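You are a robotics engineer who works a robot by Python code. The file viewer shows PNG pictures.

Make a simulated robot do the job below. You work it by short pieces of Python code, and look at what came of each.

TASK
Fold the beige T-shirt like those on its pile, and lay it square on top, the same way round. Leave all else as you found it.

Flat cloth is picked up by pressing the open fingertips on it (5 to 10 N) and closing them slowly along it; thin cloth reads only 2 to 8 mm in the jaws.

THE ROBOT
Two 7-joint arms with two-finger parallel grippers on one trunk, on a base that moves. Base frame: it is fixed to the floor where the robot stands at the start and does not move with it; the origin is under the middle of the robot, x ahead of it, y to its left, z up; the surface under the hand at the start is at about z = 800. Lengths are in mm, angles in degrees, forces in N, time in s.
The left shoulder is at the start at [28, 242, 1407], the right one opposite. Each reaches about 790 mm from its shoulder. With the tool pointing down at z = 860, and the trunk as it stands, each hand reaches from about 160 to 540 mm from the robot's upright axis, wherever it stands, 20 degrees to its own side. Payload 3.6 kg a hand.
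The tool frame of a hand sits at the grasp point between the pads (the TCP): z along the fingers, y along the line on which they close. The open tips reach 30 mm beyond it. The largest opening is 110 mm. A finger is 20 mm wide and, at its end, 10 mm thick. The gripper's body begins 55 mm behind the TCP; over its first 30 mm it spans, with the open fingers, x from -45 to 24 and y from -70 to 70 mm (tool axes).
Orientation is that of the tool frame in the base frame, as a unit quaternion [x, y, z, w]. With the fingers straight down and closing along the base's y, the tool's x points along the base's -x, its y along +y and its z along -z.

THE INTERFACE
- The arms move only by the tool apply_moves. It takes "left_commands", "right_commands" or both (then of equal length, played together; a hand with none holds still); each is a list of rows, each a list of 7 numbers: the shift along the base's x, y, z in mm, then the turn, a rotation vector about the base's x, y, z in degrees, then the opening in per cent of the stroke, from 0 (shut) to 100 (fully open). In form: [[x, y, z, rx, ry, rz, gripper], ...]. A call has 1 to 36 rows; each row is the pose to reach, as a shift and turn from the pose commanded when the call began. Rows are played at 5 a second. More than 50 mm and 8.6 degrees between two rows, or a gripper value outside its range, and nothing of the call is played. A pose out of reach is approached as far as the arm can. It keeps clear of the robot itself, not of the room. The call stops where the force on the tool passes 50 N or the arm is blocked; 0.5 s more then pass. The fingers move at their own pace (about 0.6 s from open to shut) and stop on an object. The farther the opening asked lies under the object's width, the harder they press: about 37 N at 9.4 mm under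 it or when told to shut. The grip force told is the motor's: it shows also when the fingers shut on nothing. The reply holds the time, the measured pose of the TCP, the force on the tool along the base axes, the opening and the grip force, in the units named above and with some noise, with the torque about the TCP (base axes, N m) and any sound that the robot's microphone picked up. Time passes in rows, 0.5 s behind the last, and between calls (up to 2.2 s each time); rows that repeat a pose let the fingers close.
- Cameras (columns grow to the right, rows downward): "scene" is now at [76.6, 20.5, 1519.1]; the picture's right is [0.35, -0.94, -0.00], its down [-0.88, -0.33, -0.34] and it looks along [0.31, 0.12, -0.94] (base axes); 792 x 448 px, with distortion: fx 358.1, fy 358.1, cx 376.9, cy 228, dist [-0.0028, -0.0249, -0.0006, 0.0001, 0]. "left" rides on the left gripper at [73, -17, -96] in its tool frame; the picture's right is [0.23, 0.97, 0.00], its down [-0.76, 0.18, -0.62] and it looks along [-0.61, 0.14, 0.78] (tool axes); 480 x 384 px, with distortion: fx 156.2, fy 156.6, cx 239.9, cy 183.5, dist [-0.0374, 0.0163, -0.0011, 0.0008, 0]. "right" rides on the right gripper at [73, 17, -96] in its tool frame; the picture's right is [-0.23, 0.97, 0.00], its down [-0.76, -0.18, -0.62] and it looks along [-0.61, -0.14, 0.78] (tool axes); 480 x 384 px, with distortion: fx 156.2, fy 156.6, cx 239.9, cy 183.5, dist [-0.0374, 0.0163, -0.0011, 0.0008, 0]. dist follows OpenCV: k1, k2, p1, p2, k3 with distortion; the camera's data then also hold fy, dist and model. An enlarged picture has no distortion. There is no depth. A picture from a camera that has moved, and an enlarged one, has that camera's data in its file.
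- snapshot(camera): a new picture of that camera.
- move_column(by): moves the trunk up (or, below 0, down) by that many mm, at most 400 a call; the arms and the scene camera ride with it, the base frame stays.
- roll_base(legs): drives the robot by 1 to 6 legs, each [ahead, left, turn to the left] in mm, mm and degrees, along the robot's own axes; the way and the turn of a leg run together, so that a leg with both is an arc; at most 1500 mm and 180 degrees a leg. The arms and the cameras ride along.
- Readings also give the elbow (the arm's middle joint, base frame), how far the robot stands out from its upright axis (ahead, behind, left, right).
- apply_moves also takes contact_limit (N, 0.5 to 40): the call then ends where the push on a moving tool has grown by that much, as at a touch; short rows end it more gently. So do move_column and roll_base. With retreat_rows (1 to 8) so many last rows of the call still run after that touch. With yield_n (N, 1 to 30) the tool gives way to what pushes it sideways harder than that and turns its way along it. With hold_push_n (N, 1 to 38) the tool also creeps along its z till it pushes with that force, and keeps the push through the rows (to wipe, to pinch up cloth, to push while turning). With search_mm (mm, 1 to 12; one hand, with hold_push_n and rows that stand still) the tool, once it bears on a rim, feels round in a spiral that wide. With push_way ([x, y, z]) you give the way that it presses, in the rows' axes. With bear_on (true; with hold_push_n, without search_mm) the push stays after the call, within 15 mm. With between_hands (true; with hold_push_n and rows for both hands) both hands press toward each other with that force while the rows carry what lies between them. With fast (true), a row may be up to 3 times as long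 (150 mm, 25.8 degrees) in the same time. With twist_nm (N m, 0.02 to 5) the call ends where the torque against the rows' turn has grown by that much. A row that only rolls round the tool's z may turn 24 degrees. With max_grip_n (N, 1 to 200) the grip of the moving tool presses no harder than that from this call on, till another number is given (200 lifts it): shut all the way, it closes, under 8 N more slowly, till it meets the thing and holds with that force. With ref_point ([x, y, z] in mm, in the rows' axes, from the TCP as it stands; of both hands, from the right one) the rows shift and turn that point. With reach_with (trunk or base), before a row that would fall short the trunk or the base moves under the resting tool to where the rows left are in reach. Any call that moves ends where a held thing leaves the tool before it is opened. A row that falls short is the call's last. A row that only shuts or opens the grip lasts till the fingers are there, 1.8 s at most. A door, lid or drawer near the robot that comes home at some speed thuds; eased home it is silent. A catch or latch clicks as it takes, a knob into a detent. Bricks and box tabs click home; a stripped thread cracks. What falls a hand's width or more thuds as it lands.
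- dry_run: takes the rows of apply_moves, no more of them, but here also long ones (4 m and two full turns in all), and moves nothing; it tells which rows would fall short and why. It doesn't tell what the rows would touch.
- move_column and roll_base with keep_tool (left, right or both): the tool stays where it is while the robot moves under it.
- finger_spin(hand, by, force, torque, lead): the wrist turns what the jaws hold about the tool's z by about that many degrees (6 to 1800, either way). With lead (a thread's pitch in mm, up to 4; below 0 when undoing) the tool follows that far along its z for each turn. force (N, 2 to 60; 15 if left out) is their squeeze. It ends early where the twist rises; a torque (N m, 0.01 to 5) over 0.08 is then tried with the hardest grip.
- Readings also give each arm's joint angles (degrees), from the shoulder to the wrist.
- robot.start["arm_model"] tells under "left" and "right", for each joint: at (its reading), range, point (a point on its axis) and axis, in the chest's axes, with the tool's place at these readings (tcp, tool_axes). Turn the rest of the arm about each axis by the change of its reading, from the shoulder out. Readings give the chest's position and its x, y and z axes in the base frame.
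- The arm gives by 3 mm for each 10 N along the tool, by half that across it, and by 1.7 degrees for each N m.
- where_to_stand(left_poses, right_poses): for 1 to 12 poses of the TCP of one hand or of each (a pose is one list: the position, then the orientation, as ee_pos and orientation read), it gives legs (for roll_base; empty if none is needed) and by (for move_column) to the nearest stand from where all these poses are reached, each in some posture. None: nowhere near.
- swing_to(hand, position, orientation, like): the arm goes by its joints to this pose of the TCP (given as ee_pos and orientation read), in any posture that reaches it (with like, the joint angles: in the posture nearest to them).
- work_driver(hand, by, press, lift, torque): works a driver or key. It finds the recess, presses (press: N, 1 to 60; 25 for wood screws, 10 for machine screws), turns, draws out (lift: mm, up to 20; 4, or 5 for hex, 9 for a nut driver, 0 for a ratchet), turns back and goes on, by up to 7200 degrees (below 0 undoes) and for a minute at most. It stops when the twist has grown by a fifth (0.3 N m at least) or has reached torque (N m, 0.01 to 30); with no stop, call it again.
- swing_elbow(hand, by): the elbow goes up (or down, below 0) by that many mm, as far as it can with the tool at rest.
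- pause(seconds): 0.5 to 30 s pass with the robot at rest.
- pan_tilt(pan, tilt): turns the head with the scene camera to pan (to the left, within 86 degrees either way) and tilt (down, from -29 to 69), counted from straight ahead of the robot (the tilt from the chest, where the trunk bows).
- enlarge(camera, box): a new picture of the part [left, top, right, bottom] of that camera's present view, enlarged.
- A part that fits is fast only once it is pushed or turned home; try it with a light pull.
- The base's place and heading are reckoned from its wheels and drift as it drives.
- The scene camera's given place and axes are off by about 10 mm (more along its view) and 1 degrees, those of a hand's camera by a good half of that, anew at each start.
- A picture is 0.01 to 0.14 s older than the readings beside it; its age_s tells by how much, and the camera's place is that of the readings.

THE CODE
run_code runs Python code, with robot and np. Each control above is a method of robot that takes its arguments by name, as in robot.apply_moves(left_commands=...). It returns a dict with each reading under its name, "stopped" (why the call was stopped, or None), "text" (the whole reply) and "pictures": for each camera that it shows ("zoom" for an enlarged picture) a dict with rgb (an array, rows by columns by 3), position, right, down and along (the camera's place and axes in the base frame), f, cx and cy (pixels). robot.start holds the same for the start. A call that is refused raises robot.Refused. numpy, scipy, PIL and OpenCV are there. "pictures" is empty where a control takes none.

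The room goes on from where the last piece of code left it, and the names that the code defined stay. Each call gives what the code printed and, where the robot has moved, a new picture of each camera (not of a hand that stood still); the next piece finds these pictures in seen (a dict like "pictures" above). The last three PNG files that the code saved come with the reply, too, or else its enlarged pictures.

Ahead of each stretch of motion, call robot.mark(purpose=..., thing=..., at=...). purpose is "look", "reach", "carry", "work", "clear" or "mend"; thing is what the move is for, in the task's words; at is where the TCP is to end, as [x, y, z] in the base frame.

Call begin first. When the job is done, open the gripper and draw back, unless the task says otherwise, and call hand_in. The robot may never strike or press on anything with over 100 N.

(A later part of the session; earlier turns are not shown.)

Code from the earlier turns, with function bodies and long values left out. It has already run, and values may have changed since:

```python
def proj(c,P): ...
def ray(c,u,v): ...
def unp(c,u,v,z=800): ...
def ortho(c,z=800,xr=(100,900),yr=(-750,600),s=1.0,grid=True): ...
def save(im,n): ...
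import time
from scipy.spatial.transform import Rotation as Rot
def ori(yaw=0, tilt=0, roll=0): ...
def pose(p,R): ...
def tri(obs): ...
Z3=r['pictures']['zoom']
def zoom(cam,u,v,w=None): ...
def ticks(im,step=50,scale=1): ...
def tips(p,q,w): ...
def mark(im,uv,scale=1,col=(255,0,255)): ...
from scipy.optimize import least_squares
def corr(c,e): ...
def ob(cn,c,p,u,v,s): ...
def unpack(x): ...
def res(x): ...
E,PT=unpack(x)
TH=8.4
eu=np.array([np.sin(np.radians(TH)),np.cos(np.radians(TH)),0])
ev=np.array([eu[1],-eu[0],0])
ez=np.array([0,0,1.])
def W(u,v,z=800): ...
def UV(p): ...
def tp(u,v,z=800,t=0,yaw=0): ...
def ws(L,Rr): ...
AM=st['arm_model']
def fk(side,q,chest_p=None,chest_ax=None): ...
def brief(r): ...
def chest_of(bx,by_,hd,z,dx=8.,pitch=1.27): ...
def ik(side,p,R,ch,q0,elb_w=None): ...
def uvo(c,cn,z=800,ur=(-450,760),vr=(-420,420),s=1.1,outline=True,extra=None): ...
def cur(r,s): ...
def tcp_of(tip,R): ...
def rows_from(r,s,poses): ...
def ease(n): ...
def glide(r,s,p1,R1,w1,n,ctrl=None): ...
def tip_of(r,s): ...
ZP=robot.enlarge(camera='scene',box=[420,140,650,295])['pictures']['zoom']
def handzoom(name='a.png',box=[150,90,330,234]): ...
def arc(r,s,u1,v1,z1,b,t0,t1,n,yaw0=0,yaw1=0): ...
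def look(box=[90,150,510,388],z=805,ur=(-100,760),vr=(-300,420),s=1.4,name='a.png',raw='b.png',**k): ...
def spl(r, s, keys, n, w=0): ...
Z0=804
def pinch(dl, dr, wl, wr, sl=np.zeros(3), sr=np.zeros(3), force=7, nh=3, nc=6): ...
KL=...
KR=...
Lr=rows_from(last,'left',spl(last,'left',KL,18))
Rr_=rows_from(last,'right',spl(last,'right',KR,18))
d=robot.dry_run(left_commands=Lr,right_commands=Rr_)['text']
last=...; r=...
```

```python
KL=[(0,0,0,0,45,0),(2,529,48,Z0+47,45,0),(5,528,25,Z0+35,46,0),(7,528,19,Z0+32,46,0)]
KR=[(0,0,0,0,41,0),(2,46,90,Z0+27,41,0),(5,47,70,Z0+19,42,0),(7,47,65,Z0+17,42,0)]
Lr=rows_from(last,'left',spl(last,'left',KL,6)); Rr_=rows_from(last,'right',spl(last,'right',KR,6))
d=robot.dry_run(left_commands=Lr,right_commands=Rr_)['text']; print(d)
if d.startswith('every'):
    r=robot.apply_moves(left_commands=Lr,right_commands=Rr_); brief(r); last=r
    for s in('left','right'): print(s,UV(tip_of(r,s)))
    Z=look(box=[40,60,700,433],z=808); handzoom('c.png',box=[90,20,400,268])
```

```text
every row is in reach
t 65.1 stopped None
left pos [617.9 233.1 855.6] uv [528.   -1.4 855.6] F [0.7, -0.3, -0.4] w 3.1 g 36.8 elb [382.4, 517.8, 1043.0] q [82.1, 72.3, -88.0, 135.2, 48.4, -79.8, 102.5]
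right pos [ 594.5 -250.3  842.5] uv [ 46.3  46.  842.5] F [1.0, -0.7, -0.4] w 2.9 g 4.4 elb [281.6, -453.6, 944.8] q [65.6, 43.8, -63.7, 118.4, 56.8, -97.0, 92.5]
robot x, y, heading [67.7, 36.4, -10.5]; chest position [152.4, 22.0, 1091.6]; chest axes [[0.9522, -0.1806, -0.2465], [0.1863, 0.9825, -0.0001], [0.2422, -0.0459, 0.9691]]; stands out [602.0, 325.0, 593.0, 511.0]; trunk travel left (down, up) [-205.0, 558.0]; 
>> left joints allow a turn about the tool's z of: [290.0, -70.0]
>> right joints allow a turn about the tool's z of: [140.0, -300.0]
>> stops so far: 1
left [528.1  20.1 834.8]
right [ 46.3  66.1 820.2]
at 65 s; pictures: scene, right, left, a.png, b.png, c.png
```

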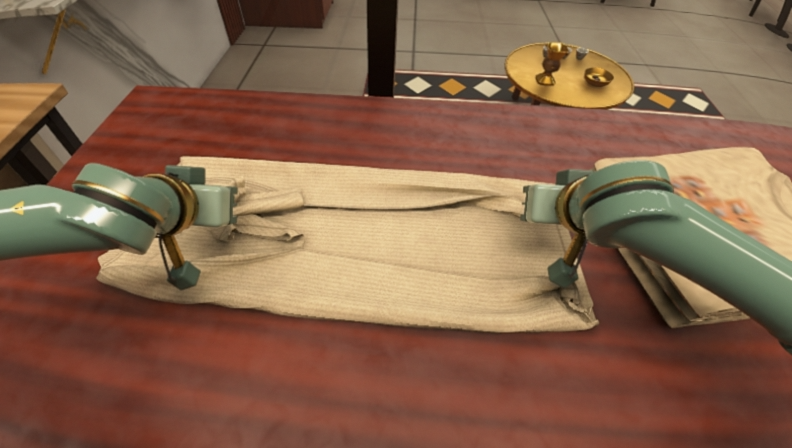

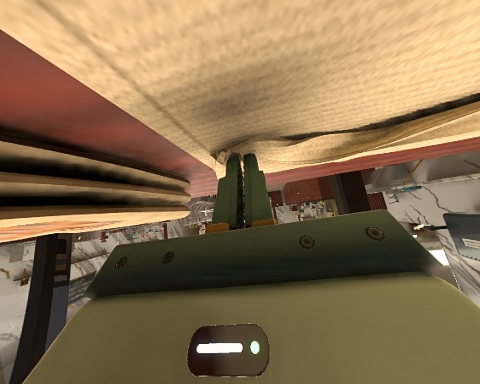

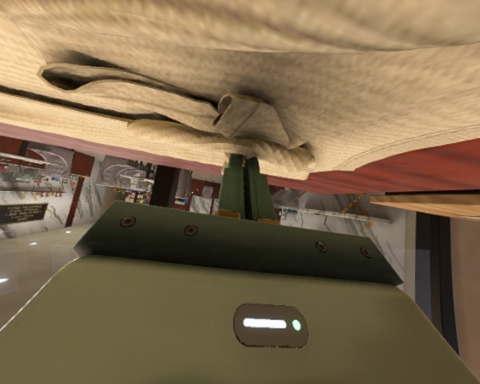

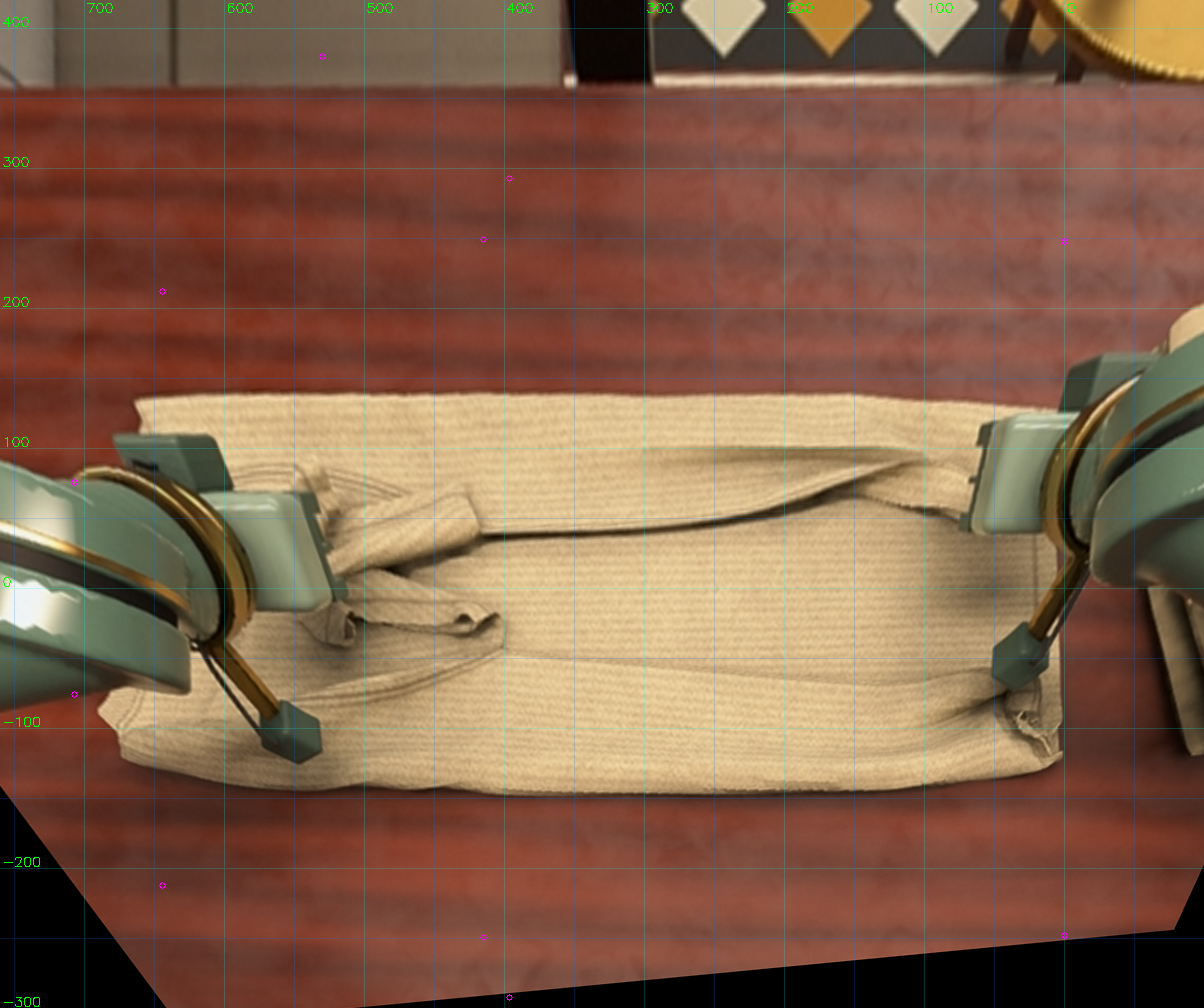

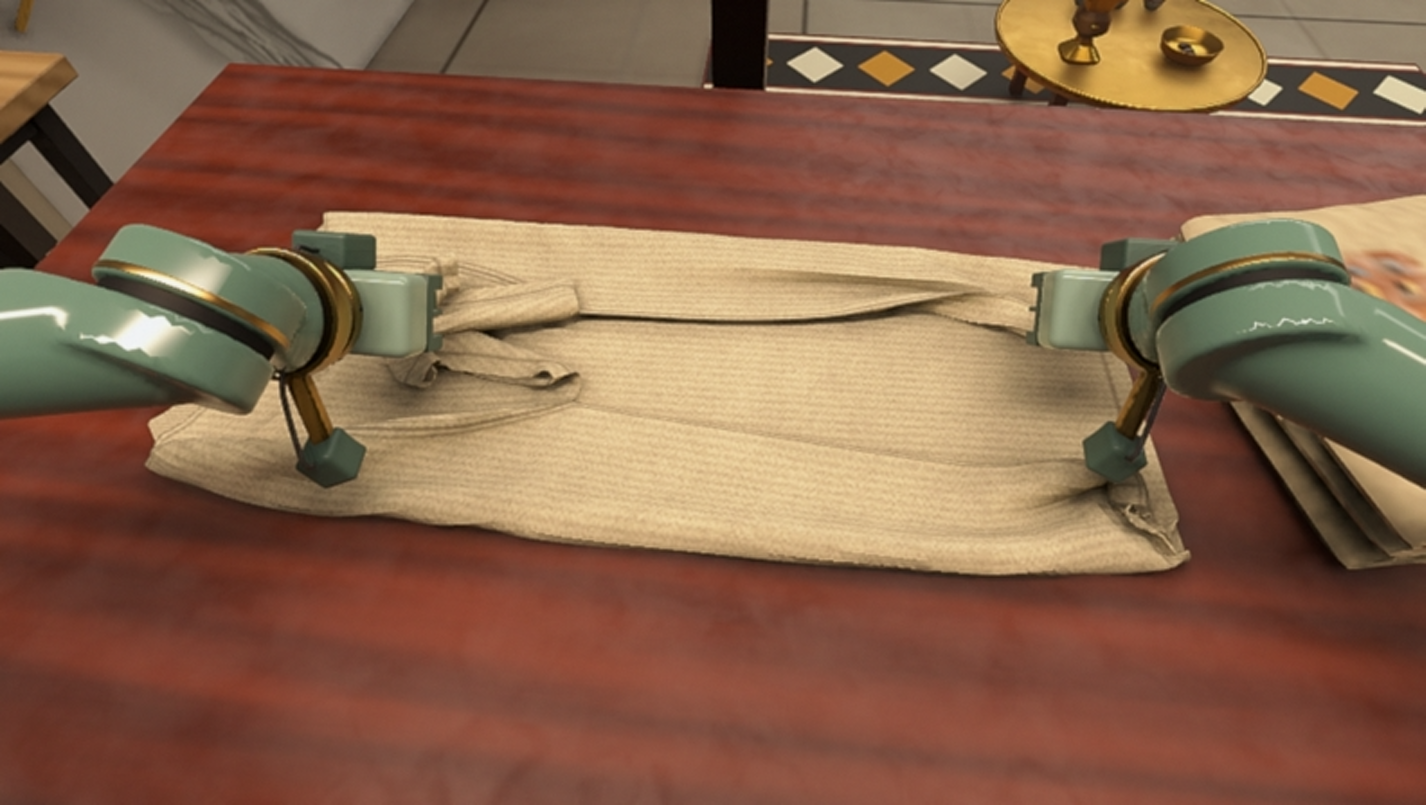

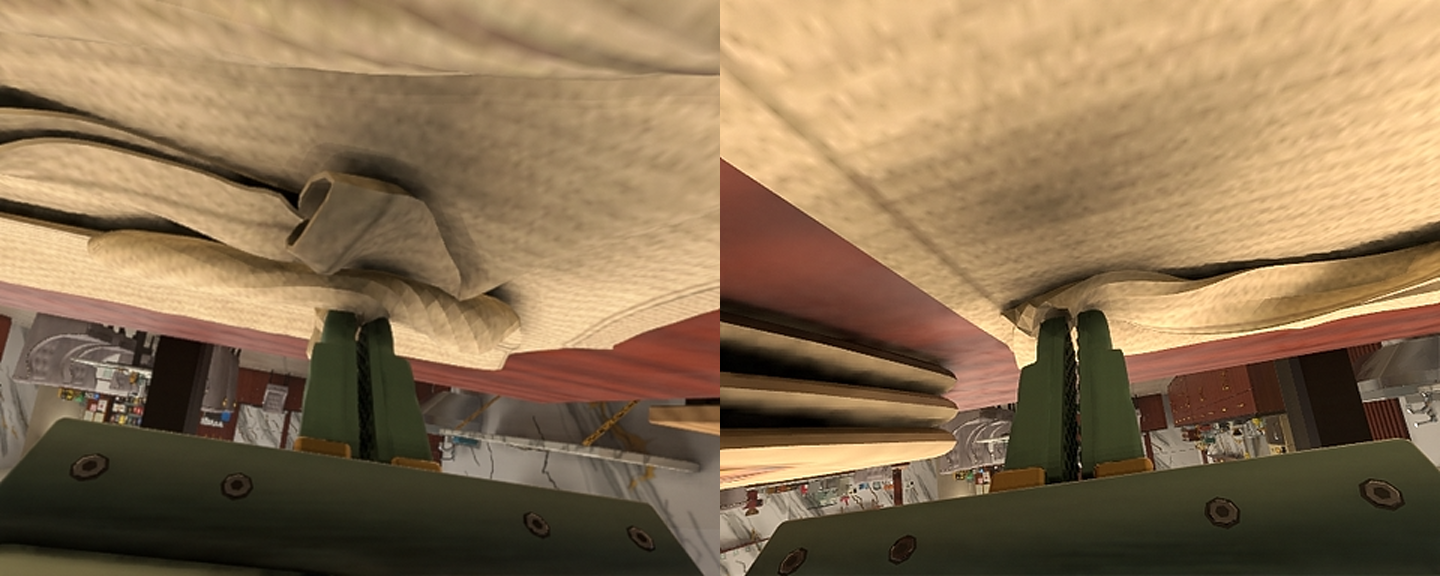

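```python
KL=[(0,0,0,0,46,0,3),(1,528,13,Z0+29,46,0,3),(2,528,10,Z0+28,46,0,22),(3,528,8,Z0+29,46,0,38),(4,528,6,Z0+38,45,0,40),(6,520,8,Z0+80,40,0,40),(8,505,15,Z0+110,34,0,40)]
KR=[(0,0,0,0,42,0,3),(1,46,60,Z0+15,42,0,3),(2,41,58,Z0+14,42,0,20),(3,36,56,Z0+15,42,0,34),(4,36,52,Z0+26,41,0,38),(6,40,40,Z0+75,36,0,40),(8,45,25,Z0+110,30,0,40)]
Lr=rows_from(last,'left',spl(last,'left',KL,9)); Rr_=rows_from(last,'right',spl(last,'right',KR,9))
for R_ in (Lr,Rr_): R_[0][6]=0
d=robot.dry_run(left_commands=Lr,right_commands=Rr_)['text']; print(d)
if d.startswith('every'):
    robot.mark(purpose='clear',thing='far flap of the beige T-shirt',at=list(W(505,0,1050)))
    r=robot.apply_moves(left_commands=Lr,right_commands=Rr_); brief(r); last=r
    if r['stopped'] is None:
        r=robot.move_column(by=118); brief(r); last=r
    Z=look(box=[80,100,700,433],z=808)
```

```text
every row is in reach
t 67.6 stopped None
left pos [614.4 209.3 940.6] uv [503.9  -1.4 940.6] F [0.1, 0.2, 0.6] w 40.2 g 0.0 elb [413.6, 498.7, 1078.8] q [100.1, 66.8, -82.9, 133.0, 88.6, -97.4, 99.4]
right pos [ 559.  -246.7  939.9] uv [ 44.7  10.4 939.9] F [0.5, -0.2, 0.1] w 39.7 g 0.0 elb [312.0, -460.9, 1010.4] q [83.0, 45.1, -61.1, 122.8, 96.8, -120.1, 104.9]
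robot x, y, heading [67.7, 36.4, -10.5]; chest position [152.5, 22.0, 1091.5]; chest axes [[0.9521, -0.1806, -0.2467], [0.1863, 0.9825, -0.0001], [0.2424, -0.0459, 0.9691]]; stands out [563.0, 325.0, 581.0, 517.0]; trunk travel left (down, up) [-205.0, 558.0]; 
>> left joints allow a turn about the tool's z of: [270.0, -70.0]
>> right joints allow a turn about the tool's z of: [60.0, -280.0]
>> stops so far: 1
t 69.6 stopped None
left pos [ 613.1  209.2 1056. ] uv [ 503.6   -2.7 1056. ] F [-0.1, 0.7, 0.8] w 40.2 g 0.1 elb [391.9, 486.0, 1165.4] q [81.5, 60.8, -69.4, 123.7, 88.1, -101.4, 94.2]
right pos [ 559.2 -246.  1055.5] uv [  45.4   10.5 1055.5] F [0.0, -0.4, -0.7] w 39.7 g 0.0 elb [285.9, -450.1, 1171.3] q [86.8, 44.5, -73.8, 112.8, 93.0, -105.8, 96.0]
robot x, y, heading [67.8, 36.4, -10.5]; chest position [111.0, 29.5, 1208.0]; chest axes [[0.9742, -0.1847, -0.1299], [0.1863, 0.9825, -0.0001], [0.1276, -0.0241, 0.9915]]; stands out [564.0, 325.0, 571.0, 509.0]; trunk travel left (down, up) [-323.0, 440.0]; 
>> stops so far: 1
at 70 s; pictures: scene, right, left, a.png, b.png
```

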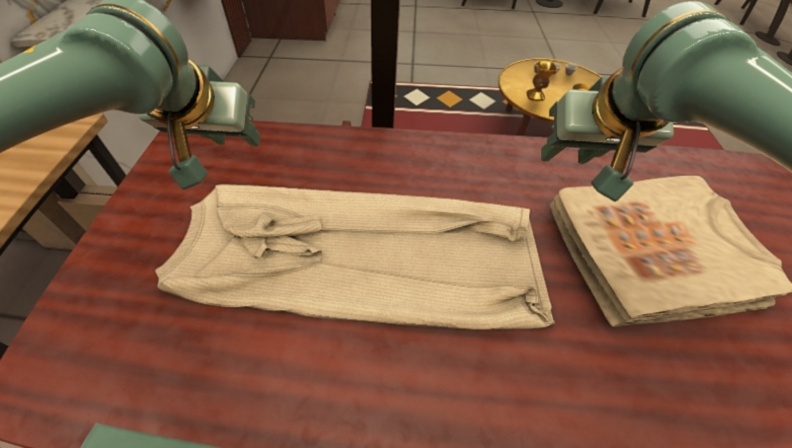

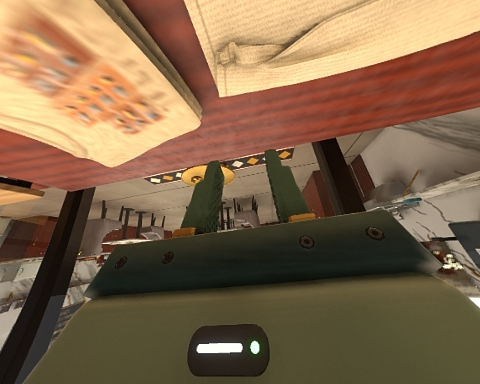

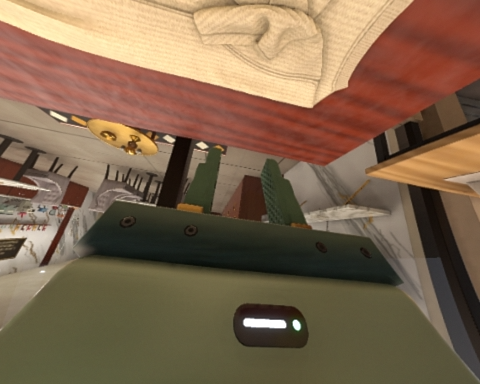

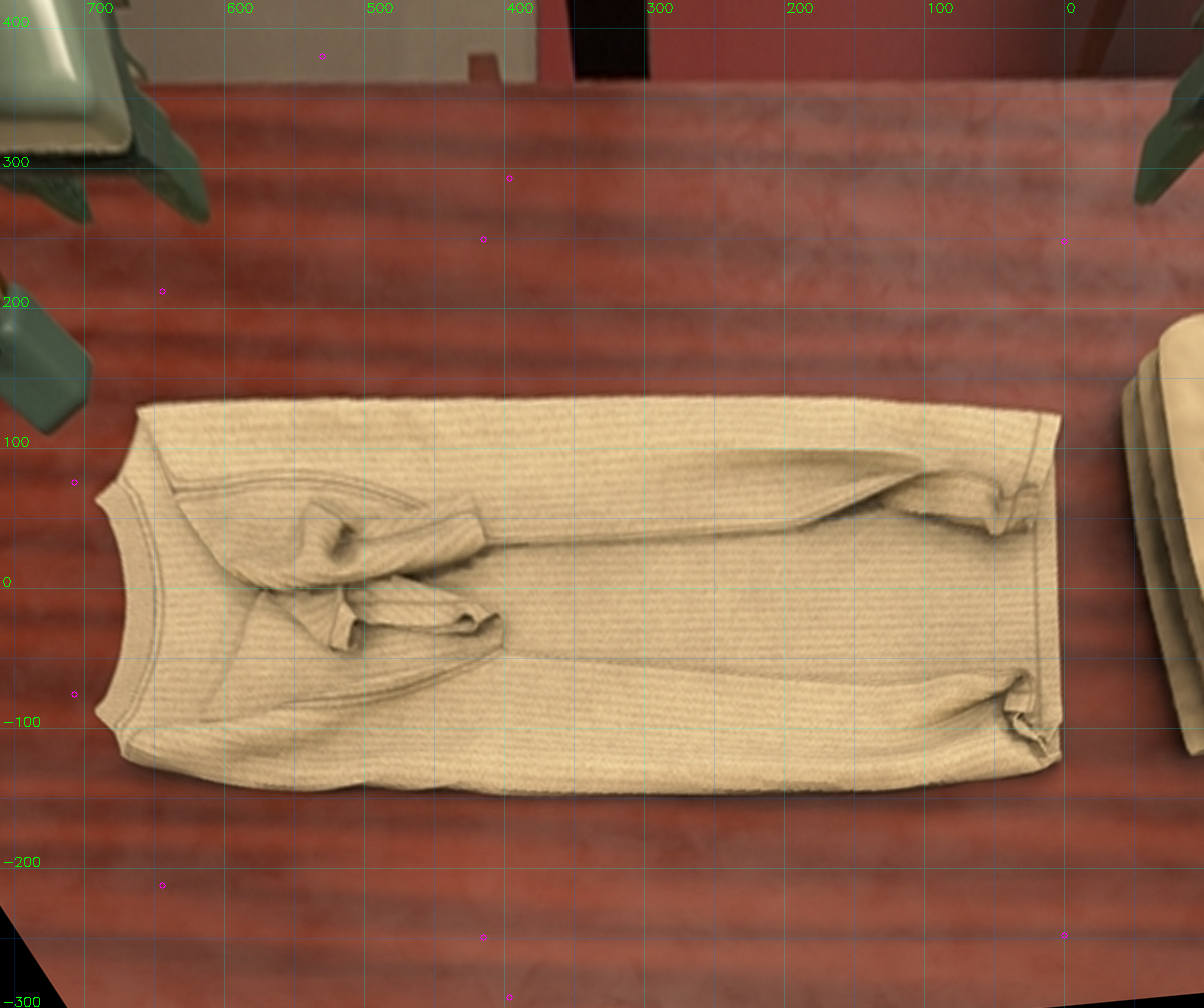

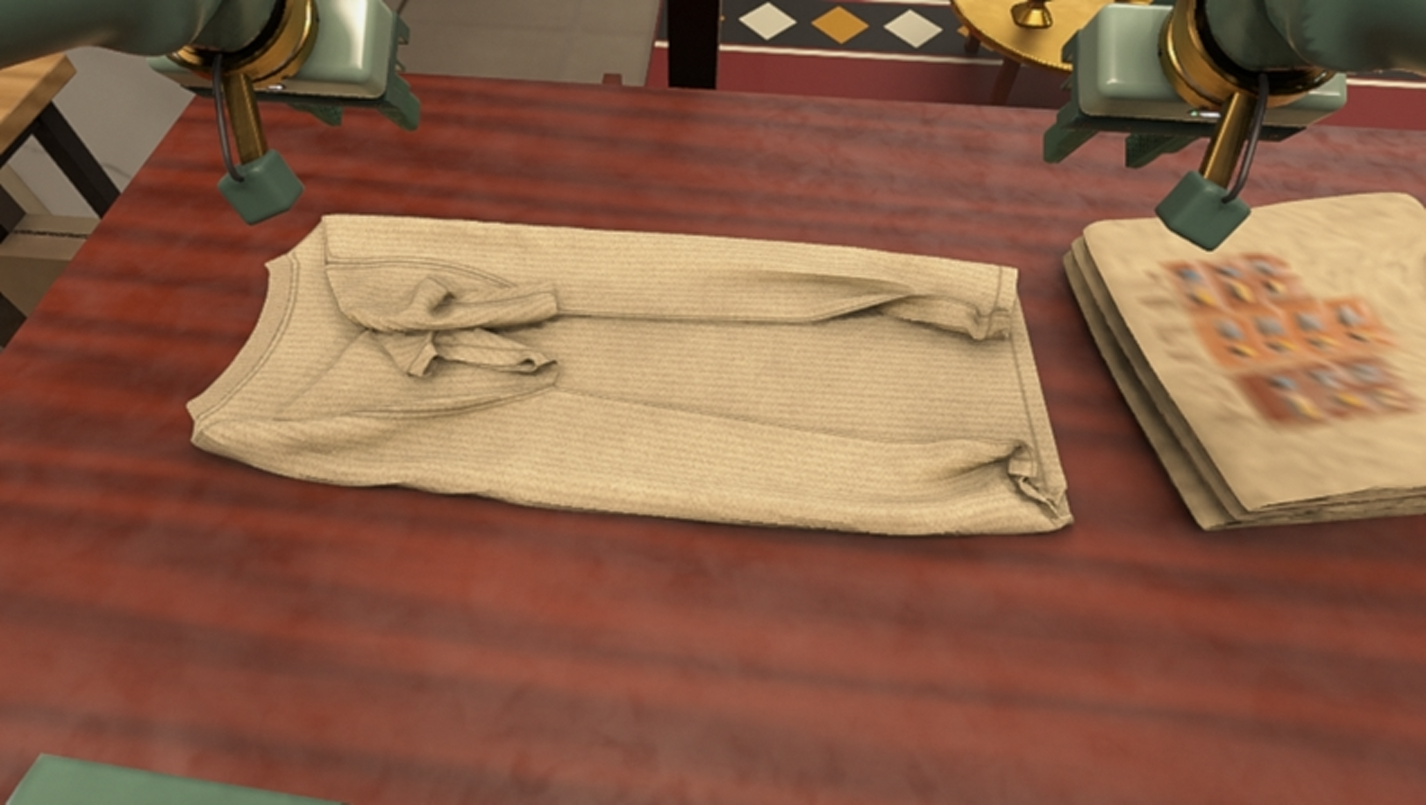

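```python
SP=robot.enlarge(camera='scene',box=[530,160,792,340])['pictures']['zoom']
PF=np.array([545.,-364.,0]); PA=3.2   # middle of the pile's fold edge; a runs from its neck to its fold, b away from the robot
ea=np.array([-np.sin(np.radians(PA)),np.cos(np.radians(PA)),0]); eb=np.array([ea[1],-ea[0],0])
def PW(a,b,z): return PF+a*ea+b*eb+z*ez
def AB(p): d=np.array(p,float)-PF; return np.array([d@ea,d@eb,d[2]])
def chestUV(U,V,hrel,z=1208):
    d=1407-z; p=W(U,V,0); return chest_of(p[0],p[1],-TH+hrel,z,dx=np.interp(z,[1093,1208,1327,1407],[85,44,15,8]),pitch=np.interp(z,[1093,1208,1327,1407],[14.2,7.46,2.94,1.27]))
def segd(p1,q1,p2,q2):
    t=np.linspace(0,1,12)[:,None]; A=p1+(q1-p1)*t; B=p2+(q2-p2)*t
    return np.linalg.norm(A[:,None]-B[None],axis=2).min()
def caps(pts,T,side):
    tcp=pts[7]; sy=-17 if side=='left' else 17
    f=lambda x,y,z: tcp+T@np.array([x,y,z])
    return [(pts[1],pts[3],52),(pts[3],pts[5],48),(pts[5],f(0,0,-100),45),(f(-10,-40,-80),f(-10,40,-80),40),(f(73,sy,-96),f(40,0,-130),24),(f(0,0,-50),f(0,0,20),18)]
def clear(pl,Tl,pr,Tr):
    return min(segd(a,b,c,d)-r1-r2 for a,b,r1 in caps(pl,Tl,'left') for c,d,r2 in caps(pr,Tr,'right'))
def swing(pts,side):
    ax=pts[5]-pts[1]; ax/=np.linalg.norm(ax); dn=-ez+ax*ax[2]; dn/=np.linalg.norm(dn); out=np.cross(dn,ax)*(1 if side=='right' else -1)
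    e=pts[3]-pts[1]; return np.degrees(np.arctan2(e@out,e@dn))
def ik2(side,p,R,ch,q0,sw):
    lo,hi=np.array(AM[side]['range']).T
    def f(q):
        pts,T=fk(side,q,*ch)
        return np.r_[pts[7]-p,Rot.from_matrix(T@R.as_matrix().T).as_rotvec()*300,(swing(pts,side)-sw)*.1,(q-q0)*.002]
    s=least_squares(f,np.clip(q0,lo+4,hi-4),bounds=(lo+3,hi-3),max_nfev=60); pts,T=fk(side,s.x,*ch)
    return s.x,pts,T,np.linalg.norm(s.fun[:6])
qL=np.array(last['left_joint angles']); qR=np.array(last['right_joint angles'])
for s,q in(('left',qL),('right',qR)): print(s,'swing now',swing(fk(s,q,last['chest position'],last['chest axes'])[0],s))
def check(ch,seq,ql,qr,sw=(75,70)):
    for name,(pl,Rl),(pr,Rr) in seq:
        ql,a,Ta,el=ik2('left',tcp_of(pl,Rl),Rl,ch,ql,sw[0]); qr,b,Tb,er=ik2('right',tcp_of(pr,Rr),Rr,ch,qr,sw[1])
        print(name,'err %.0f %.0f'%(el,er),'L',ql.round().astype(int),'R',qr.round().astype(int),'sw %.0f %.0f'%(swing(a,'left'),swing(b,'right')),'elbz %.0f %.0f'%(a[3,2],b[3,2]),'clear %.0f'%clear(a,Ta,b,Tb))
    return ql,qr
Ra_=ori(-TH,28); Rb_=ori(0,35); Rc_=ori(PA,35)
seq=[('grasp',(W(36,97,807),Ra_),(W(36,-95,807),Ra_)),('mid',(PW(-20,96,1000),Rb_),(PW(-20,-96,1000),Rb_)),('top',(PW(-120,96,1060),Rc_),(PW(-120,-96,1060),Rc_)),('end',(PW(-292,96,865),Rc_),(PW(-292,-96,865),Rc_))]
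for U,h in((-110,-25),(-140,-20),(-100,-32),(-170,-12)):
    print(U,h); check(chestUV(U,-485,h),seq,qL,qR)
print(ws([pose(tcp_of(*s[1]),s[1][1]) for s in seq],[pose(tcp_of(*s[2]),s[2][1]) for s in seq]))
save(uvo(SP,'scene',z=848,ur=(-480,0),vr=(-150,280),s=2,outline=False,extra=[UV(PW(a,b,0)) for a in(0,-332) for b in(-139,0,139)]),'a.png')
```

```text
left swing now 79.96650066762585
right swing now 78.74506047654407
-110 -25
grasp err 0 62 L [ 25  59 -40 113  55 -88  95] R [  41  -20  -90   81   39 -101  100] sw 75 38 elbz 1043 969 clear 73
mid err 0 0 L [  75   49  -67  118   91 -131  138] R [  79   -9  -83  108   81 -119  114] sw 75 70 elbz 1129 1115 clear 42
top err 0 0 L [  89   30  -72   98  102 -141  147] R [  84    8  -72  115   91 -116  100] sw 75 70 elbz 1171 1144 clear 44
end err 0 0 L [ 79 -16 -83  18  60 -82 106] R [ 62  31 -75 103  61 -73  56] sw 75 70 elbz 1118 1051 clear 44
-140 -20
grasp err 0 70 L [ 31  57 -45 109  55 -85  90] R [  43  -20  -90   80   40 -101  105] sw 75 40 elbz 1044 975 clear 72
mid err 0 0 L [  76   47  -68  116   88 -126  131] R [  79   -9  -83  108   83 -123  121] sw 75 70 elbz 1130 1115 clear 42
top err 0 0 L [  89   28  -72   98   99 -137  141] R [  84    7  -72  117   93 -122  109] sw 75 70 elbz 1171 1143 clear 44
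end err 0 0 L [ 79 -17 -84  22  60 -82 105] R [ 61  34 -75 109  58 -77  65] sw 75 70 elbz 1115 1047 clear 44
-100 -32
grasp err 0 75 L [  5  60 -20 117  53 -89  96] R [ 35 -20 -90  83  33 -97  92] sw 75 32 elbz 1041 955 clear 86
mid err 0 0 L [  68   58  -61  124   94 -135  143] R [  80  -13  -84  104   79 -113  106] sw 75 70 elbz 1127 1117 clear 42
top err 0 0 L [  87   39  -70  105  108 -147  155] R [  85    2  -73  109   89 -110   91] sw 75 70 elbz 1168 1147 clear 44
end err 0 0 L [ 77   1 -81  43  63 -95 120] R [ 66  23 -78  95  64 -70  49] sw 75 70 elbz 1102 1056 clear 44
-170 -12
grasp err 0 67 L [ 43  53 -57 103  57 -81  84] R [  48  -20  -90   78   45 -103  113] sw 75 45 elbz 1046 990 clear 64
mid err 0 0 L [  79   41  -71  111   84 -120  122] R [  79   -8  -83  109   87 -130  131] sw 75 70 elbz 1132 1115 clear 42
top err 0 0 L [  90   21  -73   93   94 -130  131] R [  84   10  -72  121   98 -130  121] sw 75 70 elbz 1173 1141 clear 44
end err 11 0 L [ 79 -20 -89  24  63 -79 103] R [ 56  40 -73 117  55 -83  75] sw 79 70 elbz 1117 1043 clear 40
legs: None by: None
at 70 s; pictures: scene, a.png
```

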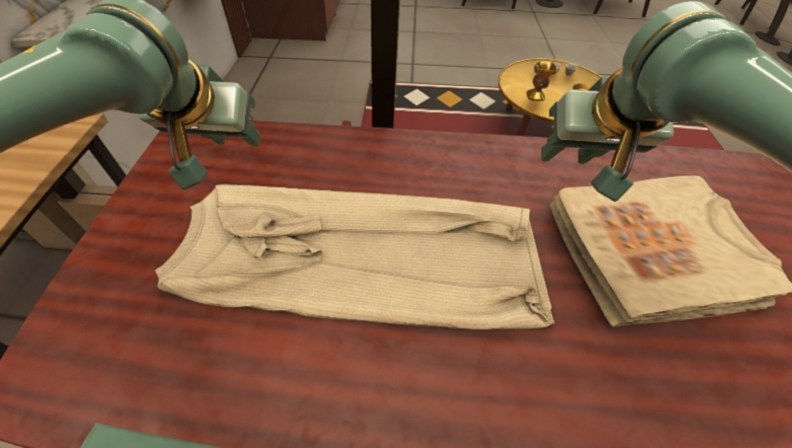

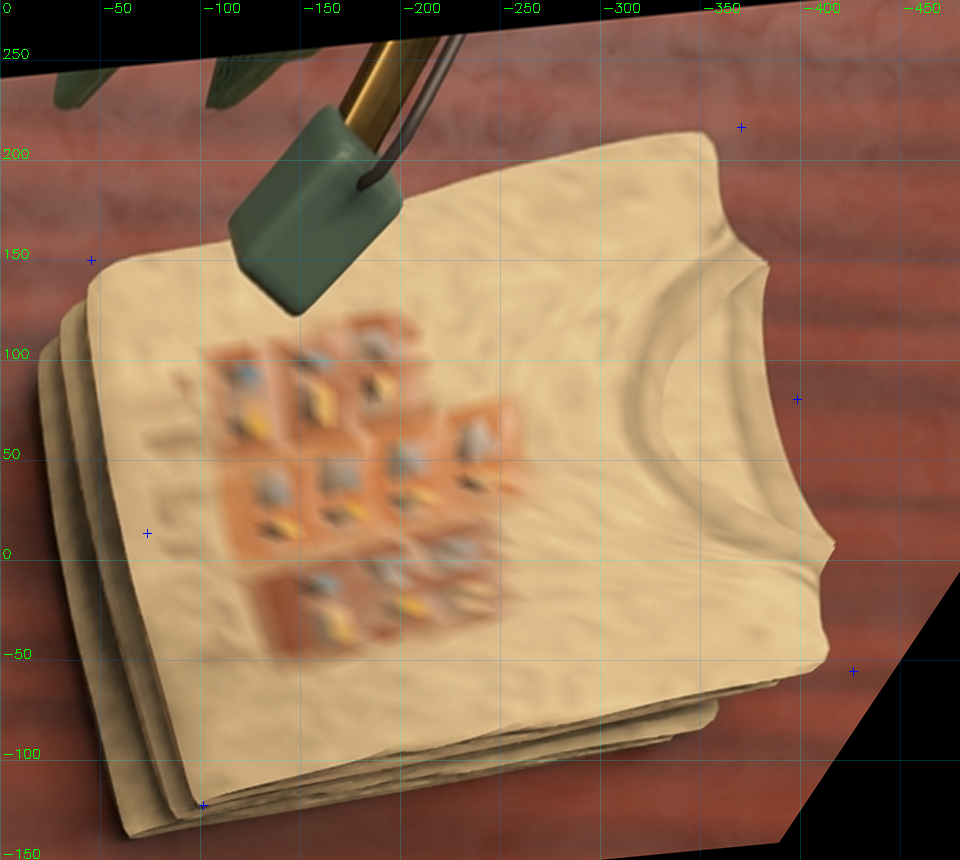

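```python
cS=corr(SP,E['scene']); cP=corr(ZP,E['scene']); cR=corr(Z3,E['right'])
def fromo(c,P): u,v=proj(c,P); return (c,u,v)
for n,uvS,pxP,xyR in (('near fold corner',(-100,-122),(526,635),(406,-373)),('near collar pt',(-418,8),(989,301),(488,-709)),('far collar pt',(-385,148),(785,129),(629,-699)),('collar front',(-332,77),(749,205),(555,-627)),('near neck corner',(-412,-52),(1046,398),(427,-703)),('far neck corner',(-355,212),(680,67),(703,-684)),('far fold corner',(-48,146),(218,228),(678,-361))):
    p,e=tri([fromo(cS,W(*uvS,848)),(cP,pxP[0]/1.6,pxP[1]/1.6),fromo(cR,[*xyR,847])]); print(n,p,AB(p),e)
def margin(q,side):
    lo,hi=np.array(AM[side]['range']).T; m=np.minimum(q-lo,hi-q); m[3]=min(q[3]-25,hi[3]-q[3]); return m.min()
def score(ch,seq,sw=(75,75)):
    ql=np.array([75,40,-65,100,80,-110,110.]); qr=np.array([70,20,-75,100,70,-100,90.]); worst=99;cl=999
    for name,(pl,Rl),(pr,Rr) in seq:
        ql,a,Ta,el=ik2('left',tcp_of(pl,Rl),Rl,ch,ql,sw[0]); qr,b,Tb,er=ik2('right',tcp_of(pr,Rr),Rr,ch,qr,sw[1])
        worst=min(worst,margin(ql,'left')-el,margin(qr,'right')-er); cl=min(cl,clear(a,Ta,b,Tb))
    return worst,cl
t0=time.time()
s1=[('grasp',(W(36,97,807),Ra_),(W(36,-95,807),Ra_)),('up',(PW(40,90,980),Rb_),(PW(40,-102,980),Rb_))]
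s3=[('top',(PW(-150,96,1020),Rc_),(PW(-150,-96,1020),Rc_)),('end',(PW(-292,96,865),Rc_),(PW(-292,-96,865),Rc_))]
for h in(-10,-20,-30):
    print(h,'start',[(U,'%.0f/%.0f'%score(chestUV(U,-490,h),s1)) for U in range(0,330,55)])
    print(h,'end',[(U,'%.0f/%.0f'%score(chestUV(U,-490,h),s3)) for U in range(-280,100,55)])
print(time.time()-t0)
```

```text
near fold corner [ 405.4 -368.4  851.7] [   3.4 -139.6  851.7] [0.7, 0.2, 0.7]
near collar pt [ 487.7 -703.1  850. ] [-335.4  -76.2  850. ] [1.4, 1.1, 0.9]
far collar pt [ 626.4 -686.6  853.7] [-326.6   63.2  853.7] [2.6, 1.9, 3.1]
collar front [ 558.4 -606.6  867.2] [-243.    -0.2  867.2] [2.0, 15.7, 13.8]
near neck corner [ 423.  -667.5  864.5] [-296.2 -138.8  864.5] [1.0, 0.9, 0.8]
far neck corner [ 688.6 -659.3  859.3] [-302.9  126.9  859.3] [2.6, 1.5, 1.1]
far fold corner [ 684.2 -364.2  841.3] [ -7.9 139.  841.3] [1.8, 1.3, 0.9]
-10 start [(0, '14/42'), (55, '8/42'), (110, '4/42'), (165, '2/41'), (220, '-21/41'), (275, '-65/31')]
-10 end [(-280, '22/44'), (-225, '12/44'), (-170, '-21/37'), (-115, '-58/34'), (-60, '-98/34'), (-5, '-140/40'), (50, '-183/41')]
-20 start [(0, '10/42'), (55, '17/42'), (110, '13/42'), (165, '12/42'), (220, '13/42'), (275, '-14/41')]
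-20 end [(-280, '12/44'), (-225, '22/44'), (-170, '16/44'), (-115, '-25/39'), (-60, '-58/35'), (-5, '-95/34'), (50, '-134/42')]
-30 start [(0, '3/42'), (55, '11/42'), (110, '21/42'), (165, '21/42'), (220, '22/42'), (275, '18/42')]
-30 end [(-280, '2/44'), (-225, '12/44'), (-170, '21/44'), (-115, '18/44'), (-60, '-31/39'), (-5, '-68/35'), (50, '-105/32')]
11.152472972869873
at 70 s; pictures: none, as the robot has not moved
```

```python
def leg_to(r,U,V,hrel):
    x,y,h=r['robot x, y, heading']; D=W(U,V,0)[:2]-[x,y]; th=(-TH+hrel)-h
    k=np.sinc(np.radians(th)/2/np.pi); a=np.radians(-(h+th/2))
    l=np.array([[np.cos(a),-np.sin(a)],[np.sin(a),np.cos(a)]])@D/k
    return [float(l[0]),float(l[1]),float(th)]
robot.mark(purpose='reach',thing='hem of the beige T-shirt',at=list(W(36,83,833)))
leg=leg_to(last,50,-495,-20); print(leg)
r=robot.roll_base(legs=[leg]); brief(r); last=r
print(UV(list(r['robot x, y, heading'][:2])+[0]))
Z=look(box=[0,60,660,433],z=806,ur=(-450,760),vr=(-250,300),s=1.2,outline=False,raw=None)
```

```text
[60.653612112955884, -195.83660476800443, -17.9]
t 71.5 stopped None
left pos [ 631.5 -171.6 1056.9] uv [ 129.6   71.1 1056.9] F [-0.6, 0.0, 0.8] w 40.2 g 0.0 elb [503.1, 160.4, 1167.6] q [81.5, 60.8, -69.4, 123.7, 88.0, -101.4, 94.1]
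right pos [ 440.  -589.7 1059.1] uv [-312.   -57.2 1059.1] F [0.0, -1.1, 0.2] w 39.7 g 0.0 elb [116.0, -700.6, 1168.5] q [86.9, 44.5, -73.8, 112.9, 93.1, -105.9, 96.1]
robot x, y, heading [56.5, -164.3, -28.4]; chest position [97.0, -190.0, 1209.8]; chest axes [[0.8721, -0.4719, -0.1291], [0.476, 0.8794, 0.001], [0.1131, -0.0623, 0.9916]]; stands out [563.0, 310.0, 570.0, 510.0]; trunk travel left (down, up) [-322.0, 441.0]; 
>> stops so far: 1
[  52.8 -498.8    0. ]
at 72 s; pictures: scene, right, left, a.png
```

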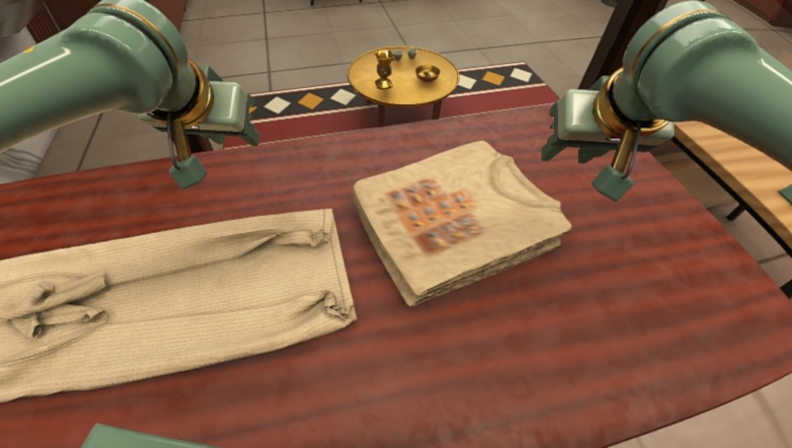

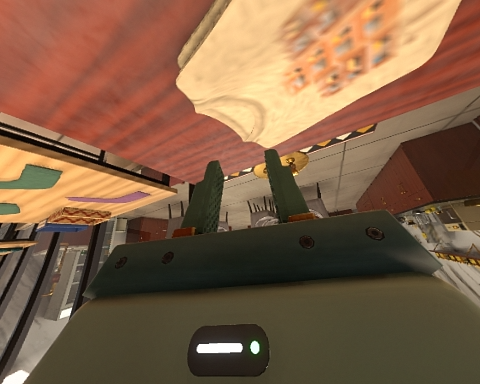

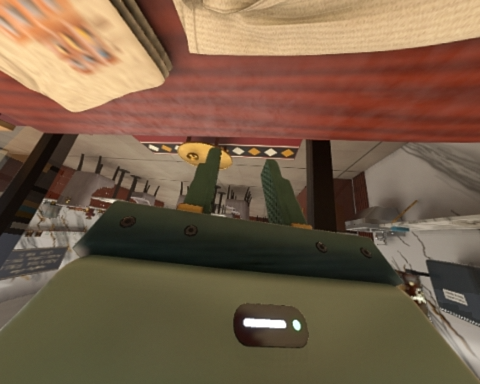

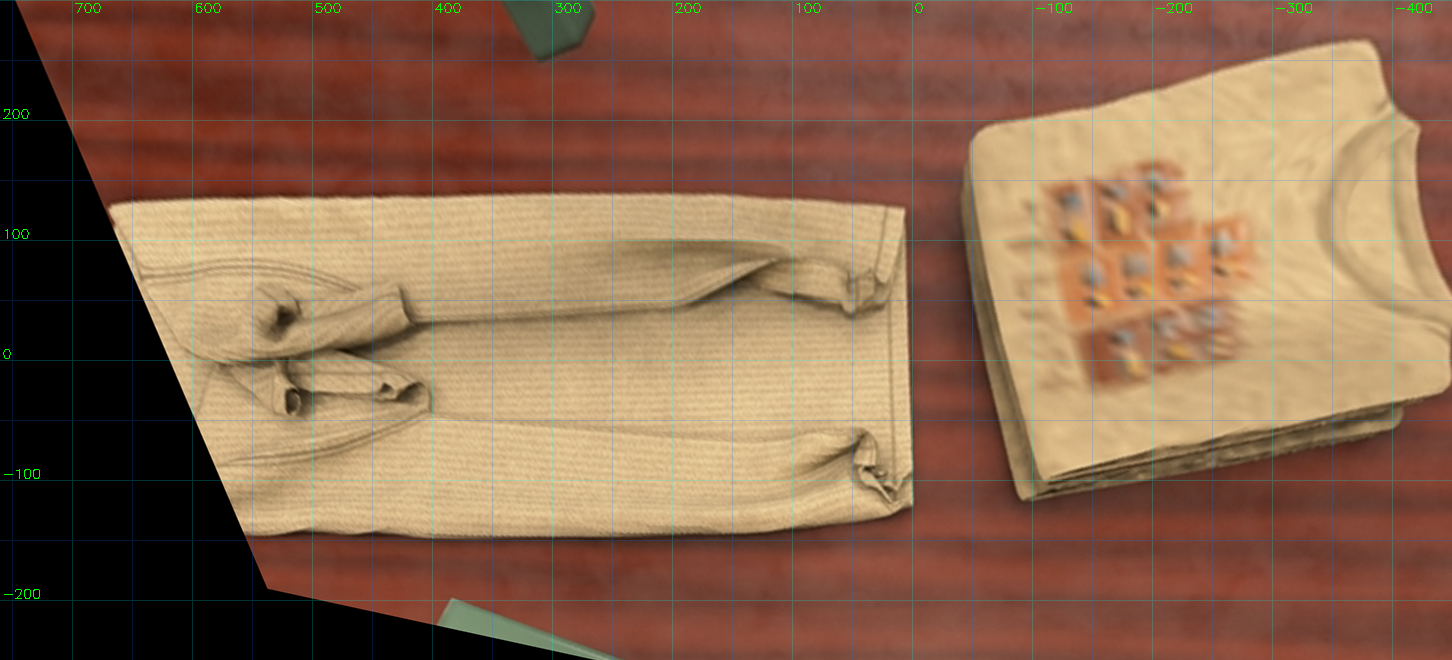

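```python
KL=[(0,0,0,0,34,-17.9,40),(4,85,103,945,32,-9,38),(8,50,107,860,29,-2,38),(11,44,107,830,28,0,38)]
KR=[(0,0,0,0,30,-17.9,40),(3,-200,-70,1000,30,-14,38),(6,-50,-95,935,29,-6,38),(9,27,-97,862,28,-1,38),(11,39,-96,832,28,0,38)]
Lr=rows_from(last,'left',spl(last,'left',KL,13)); Rr_=rows_from(last,'right',spl(last,'right',KR,13))
d=robot.dry_run(left_commands=Lr,right_commands=Rr_)['text']; print(d)
if d.startswith('every'):
    r=robot.apply_moves(left_commands=Lr,right_commands=Rr_); brief(r); last=r
    ims=[]
    for s in('left','right'):
        u,v,_=UV(tip_of(r,s)); print(s,UV(tip_of(r,s))); v-=9; u=int(u); v=int(v)
        z=robot.enlarge(camera=s,box=[120,40,360,232])['pictures']['zoom']
        ims.append(uvo(z,s,z=806,ur=(u-90,u+90),vr=(v-80,v+80),s=4,outline=False,extra=[(u+a,v) for a in(-29,-19,19,29)]))
    save(np.hstack(ims),'a.png')
```

```text
every row is in reach
Traceback (most recent call last):
  File "code37", line 7, in <module>
    r=robot.apply_moves(left_commands=Lr,right_commands=Rr_); brief(r); last=r
Refused: row 6 steps farther than a row can; nothing moved
at 72 s; pictures: scene
```

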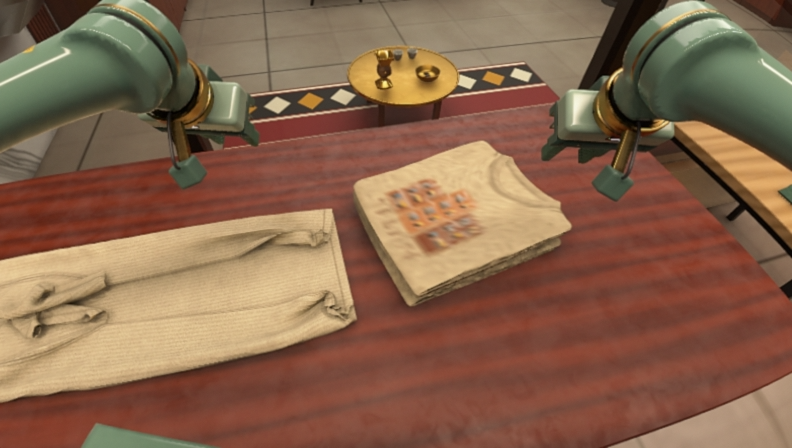

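```python
def steps(R):
    R=np.vstack([np.zeros(7),np.array(R)]); q=Rot.from_rotvec(R[:,3:6],degrees=True)
    return np.linalg.norm(np.diff(R[:,:3],axis=0),axis=1).max(),np.degrees((q[1:]*q[:-1].inv()).magnitude()).max()
def fit_rows(KL,KR,n,f=None):
    f=f or spl
    while True:
        L=rows_from(last,'left',f(last,'left',KL,n)); R=rows_from(last,'right',f(last,'right',KR,n))
        s=np.maximum(steps(L),steps(R))
        if s[0]<46 and s[1]<8: return L,R
        n+=1
Lr,Rr_=fit_rows(KL,KR,14)
d=robot.dry_run(left_commands=Lr,right_commands=Rr_)['text']; print(len(Lr),d)
if d.startswith('every'):
    r=robot.apply_moves(left_commands=Lr,right_commands=Rr_); brief(r); last=r
    ims=[]
    for s in('left','right'):
        u,v,_=UV(tip_of(r,s)); print(s,UV(tip_of(r,s))); v-=9; u=int(u); v=int(v)
        z=robot.enlarge(camera=s,box=[120,40,360,232])['pictures']['zoom']
        ims.append(uvo(z,s,z=806,ur=(u-90,u+90),vr=(v-80,v+80),s=4,outline=False,extra=[(u+a,v) for a in(-29,-19,19,29)]))
    save(np.hstack(ims),'a.png')
```

```text
15 every row is in reach
t 75.0 stopped None
left pos [ 641.6 -257.8  857.2] uv [ 45.8  93.7 857.2] F [0.6, -0.4, -0.5] w 38.9 g 0.1 elb [508.1, 39.5, 1067.6] q [65.4, 34.9, -78.7, 94.3, 64.2, -94.8, 110.7]
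right pos [ 439.  -231.1  856.7] uv [  42.6 -110.6  856.7] F [-0.5, -0.1, -0.4] w 37.6 g 0.0 elb [260.5, -493.5, 1053.9] q [69.0, -4.2, -100.0, 97.9, 65.0, -102.6, 119.4]
robot x, y, heading [56.6, -163.8, -28.4]; chest position [98.2, -189.2, 1208.8]; chest axes [[0.8723, -0.4715, -0.1294], [0.4754, 0.8798, -0.0003], [0.114, -0.0613, 0.9916]]; stands out [589.0, 310.0, 467.0, 299.0]; trunk travel left (down, up) [-322.0, 441.0]; 
>> left joints allow a turn about the tool's z of: [300.0, -100.0]
>> right joints allow a turn about the tool's z of: [80.0, -310.0]
>> stops so far: 1
left [ 45.7 107.8 830.7]
right [ 42.7 -96.6 830.2]
at 75 s; pictures: scene, right, left, a.png
```

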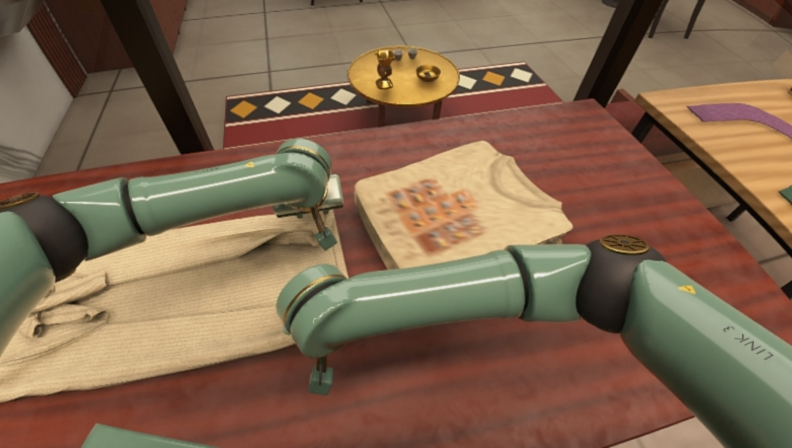

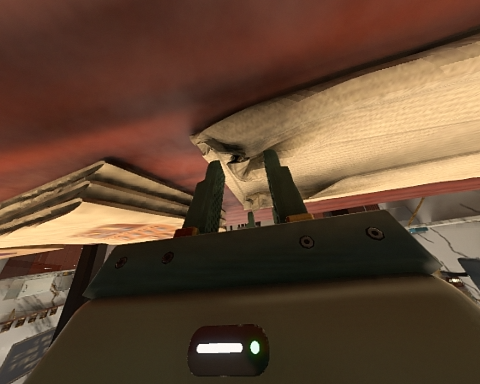

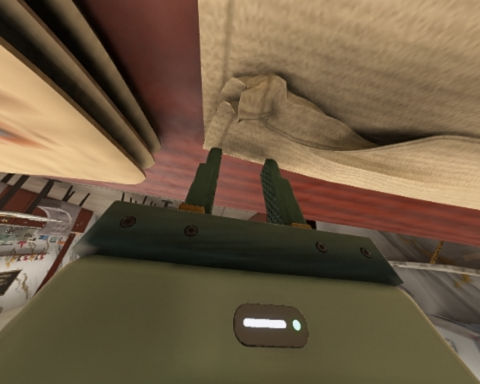

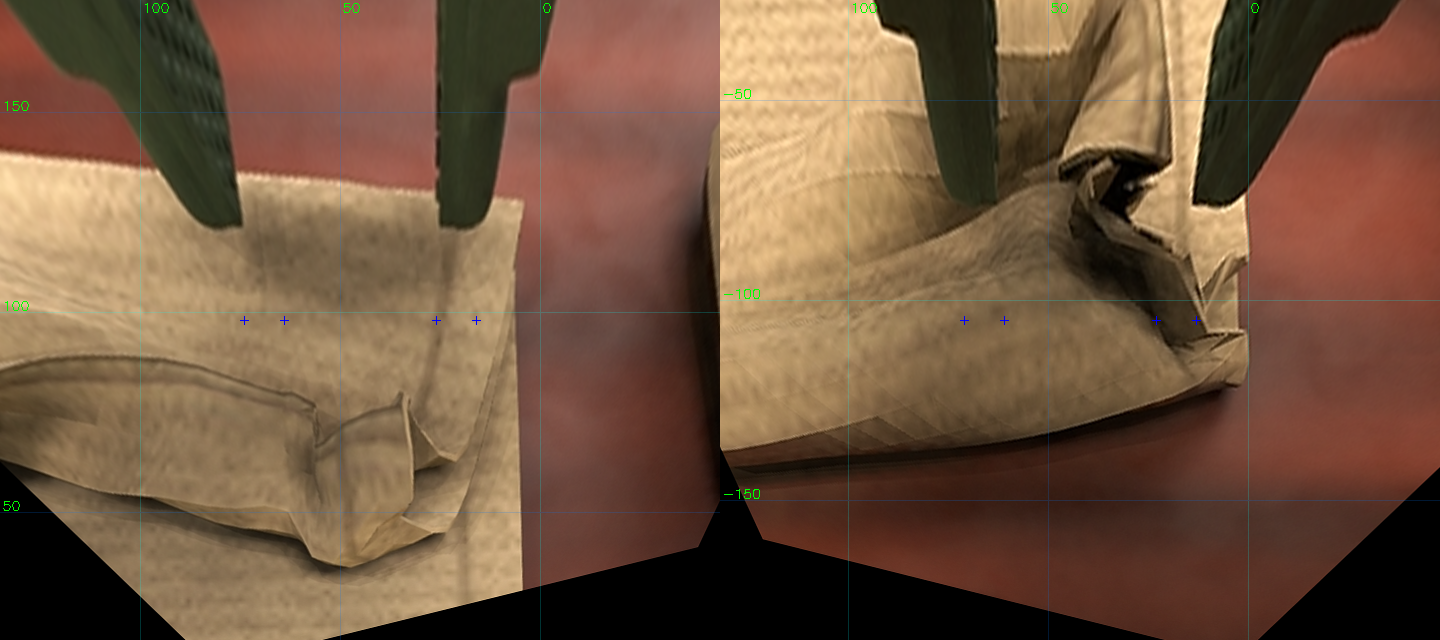

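```python
last=pinch(-21*ez-2*eu+2*ev,-20.5*ez-3*eu,39,38,force=7,nh=3,nc=6)
handzoom(box=[130,70,350,246])
```

```text
t 83.1 stopped None
left pos [ 642.4 -259.1  835.5] uv [ 44.6  94.7 835.5] F [1.3, 0.2, 8.0] w 7.5 g 5.2 elb [505.1, 38.2, 1054.1] q [63.4, 33.4, -79.1, 90.8, 60.6, -91.1, 109.0]
right pos [ 438.5 -234.4  835.2] uv [  39.3 -110.6  835.2] F [0.0, 1.0, 6.8] w 3.2 g 37.1 elb [254.4, -488.8, 1044.5] q [66.7, -3.8, -101.6, 95.7, 60.5, -99.3, 117.6]
robot x, y, heading [56.6, -163.9, -28.4]; chest position [96.6, -188.9, 1207.6]; chest axes [[0.8724, -0.4715, -0.1285], [0.4755, 0.8797, 0.0002], [0.113, -0.0613, 0.9917]]; stands out [586.0, 310.0, 460.0, 299.0]; trunk travel left (down, up) [-322.0, 441.0]; 
>> left joints allow a turn about the tool's z of: [300.0, -100.0]
>> right joints allow a turn about the tool's z of: [90.0, -310.0]
>> stops so far: 1
left [ 44.4 108.9 809.1]
right [ 39.3 -96.3 808.8]
at 83 s; pictures: scene, right, left, a.png
```

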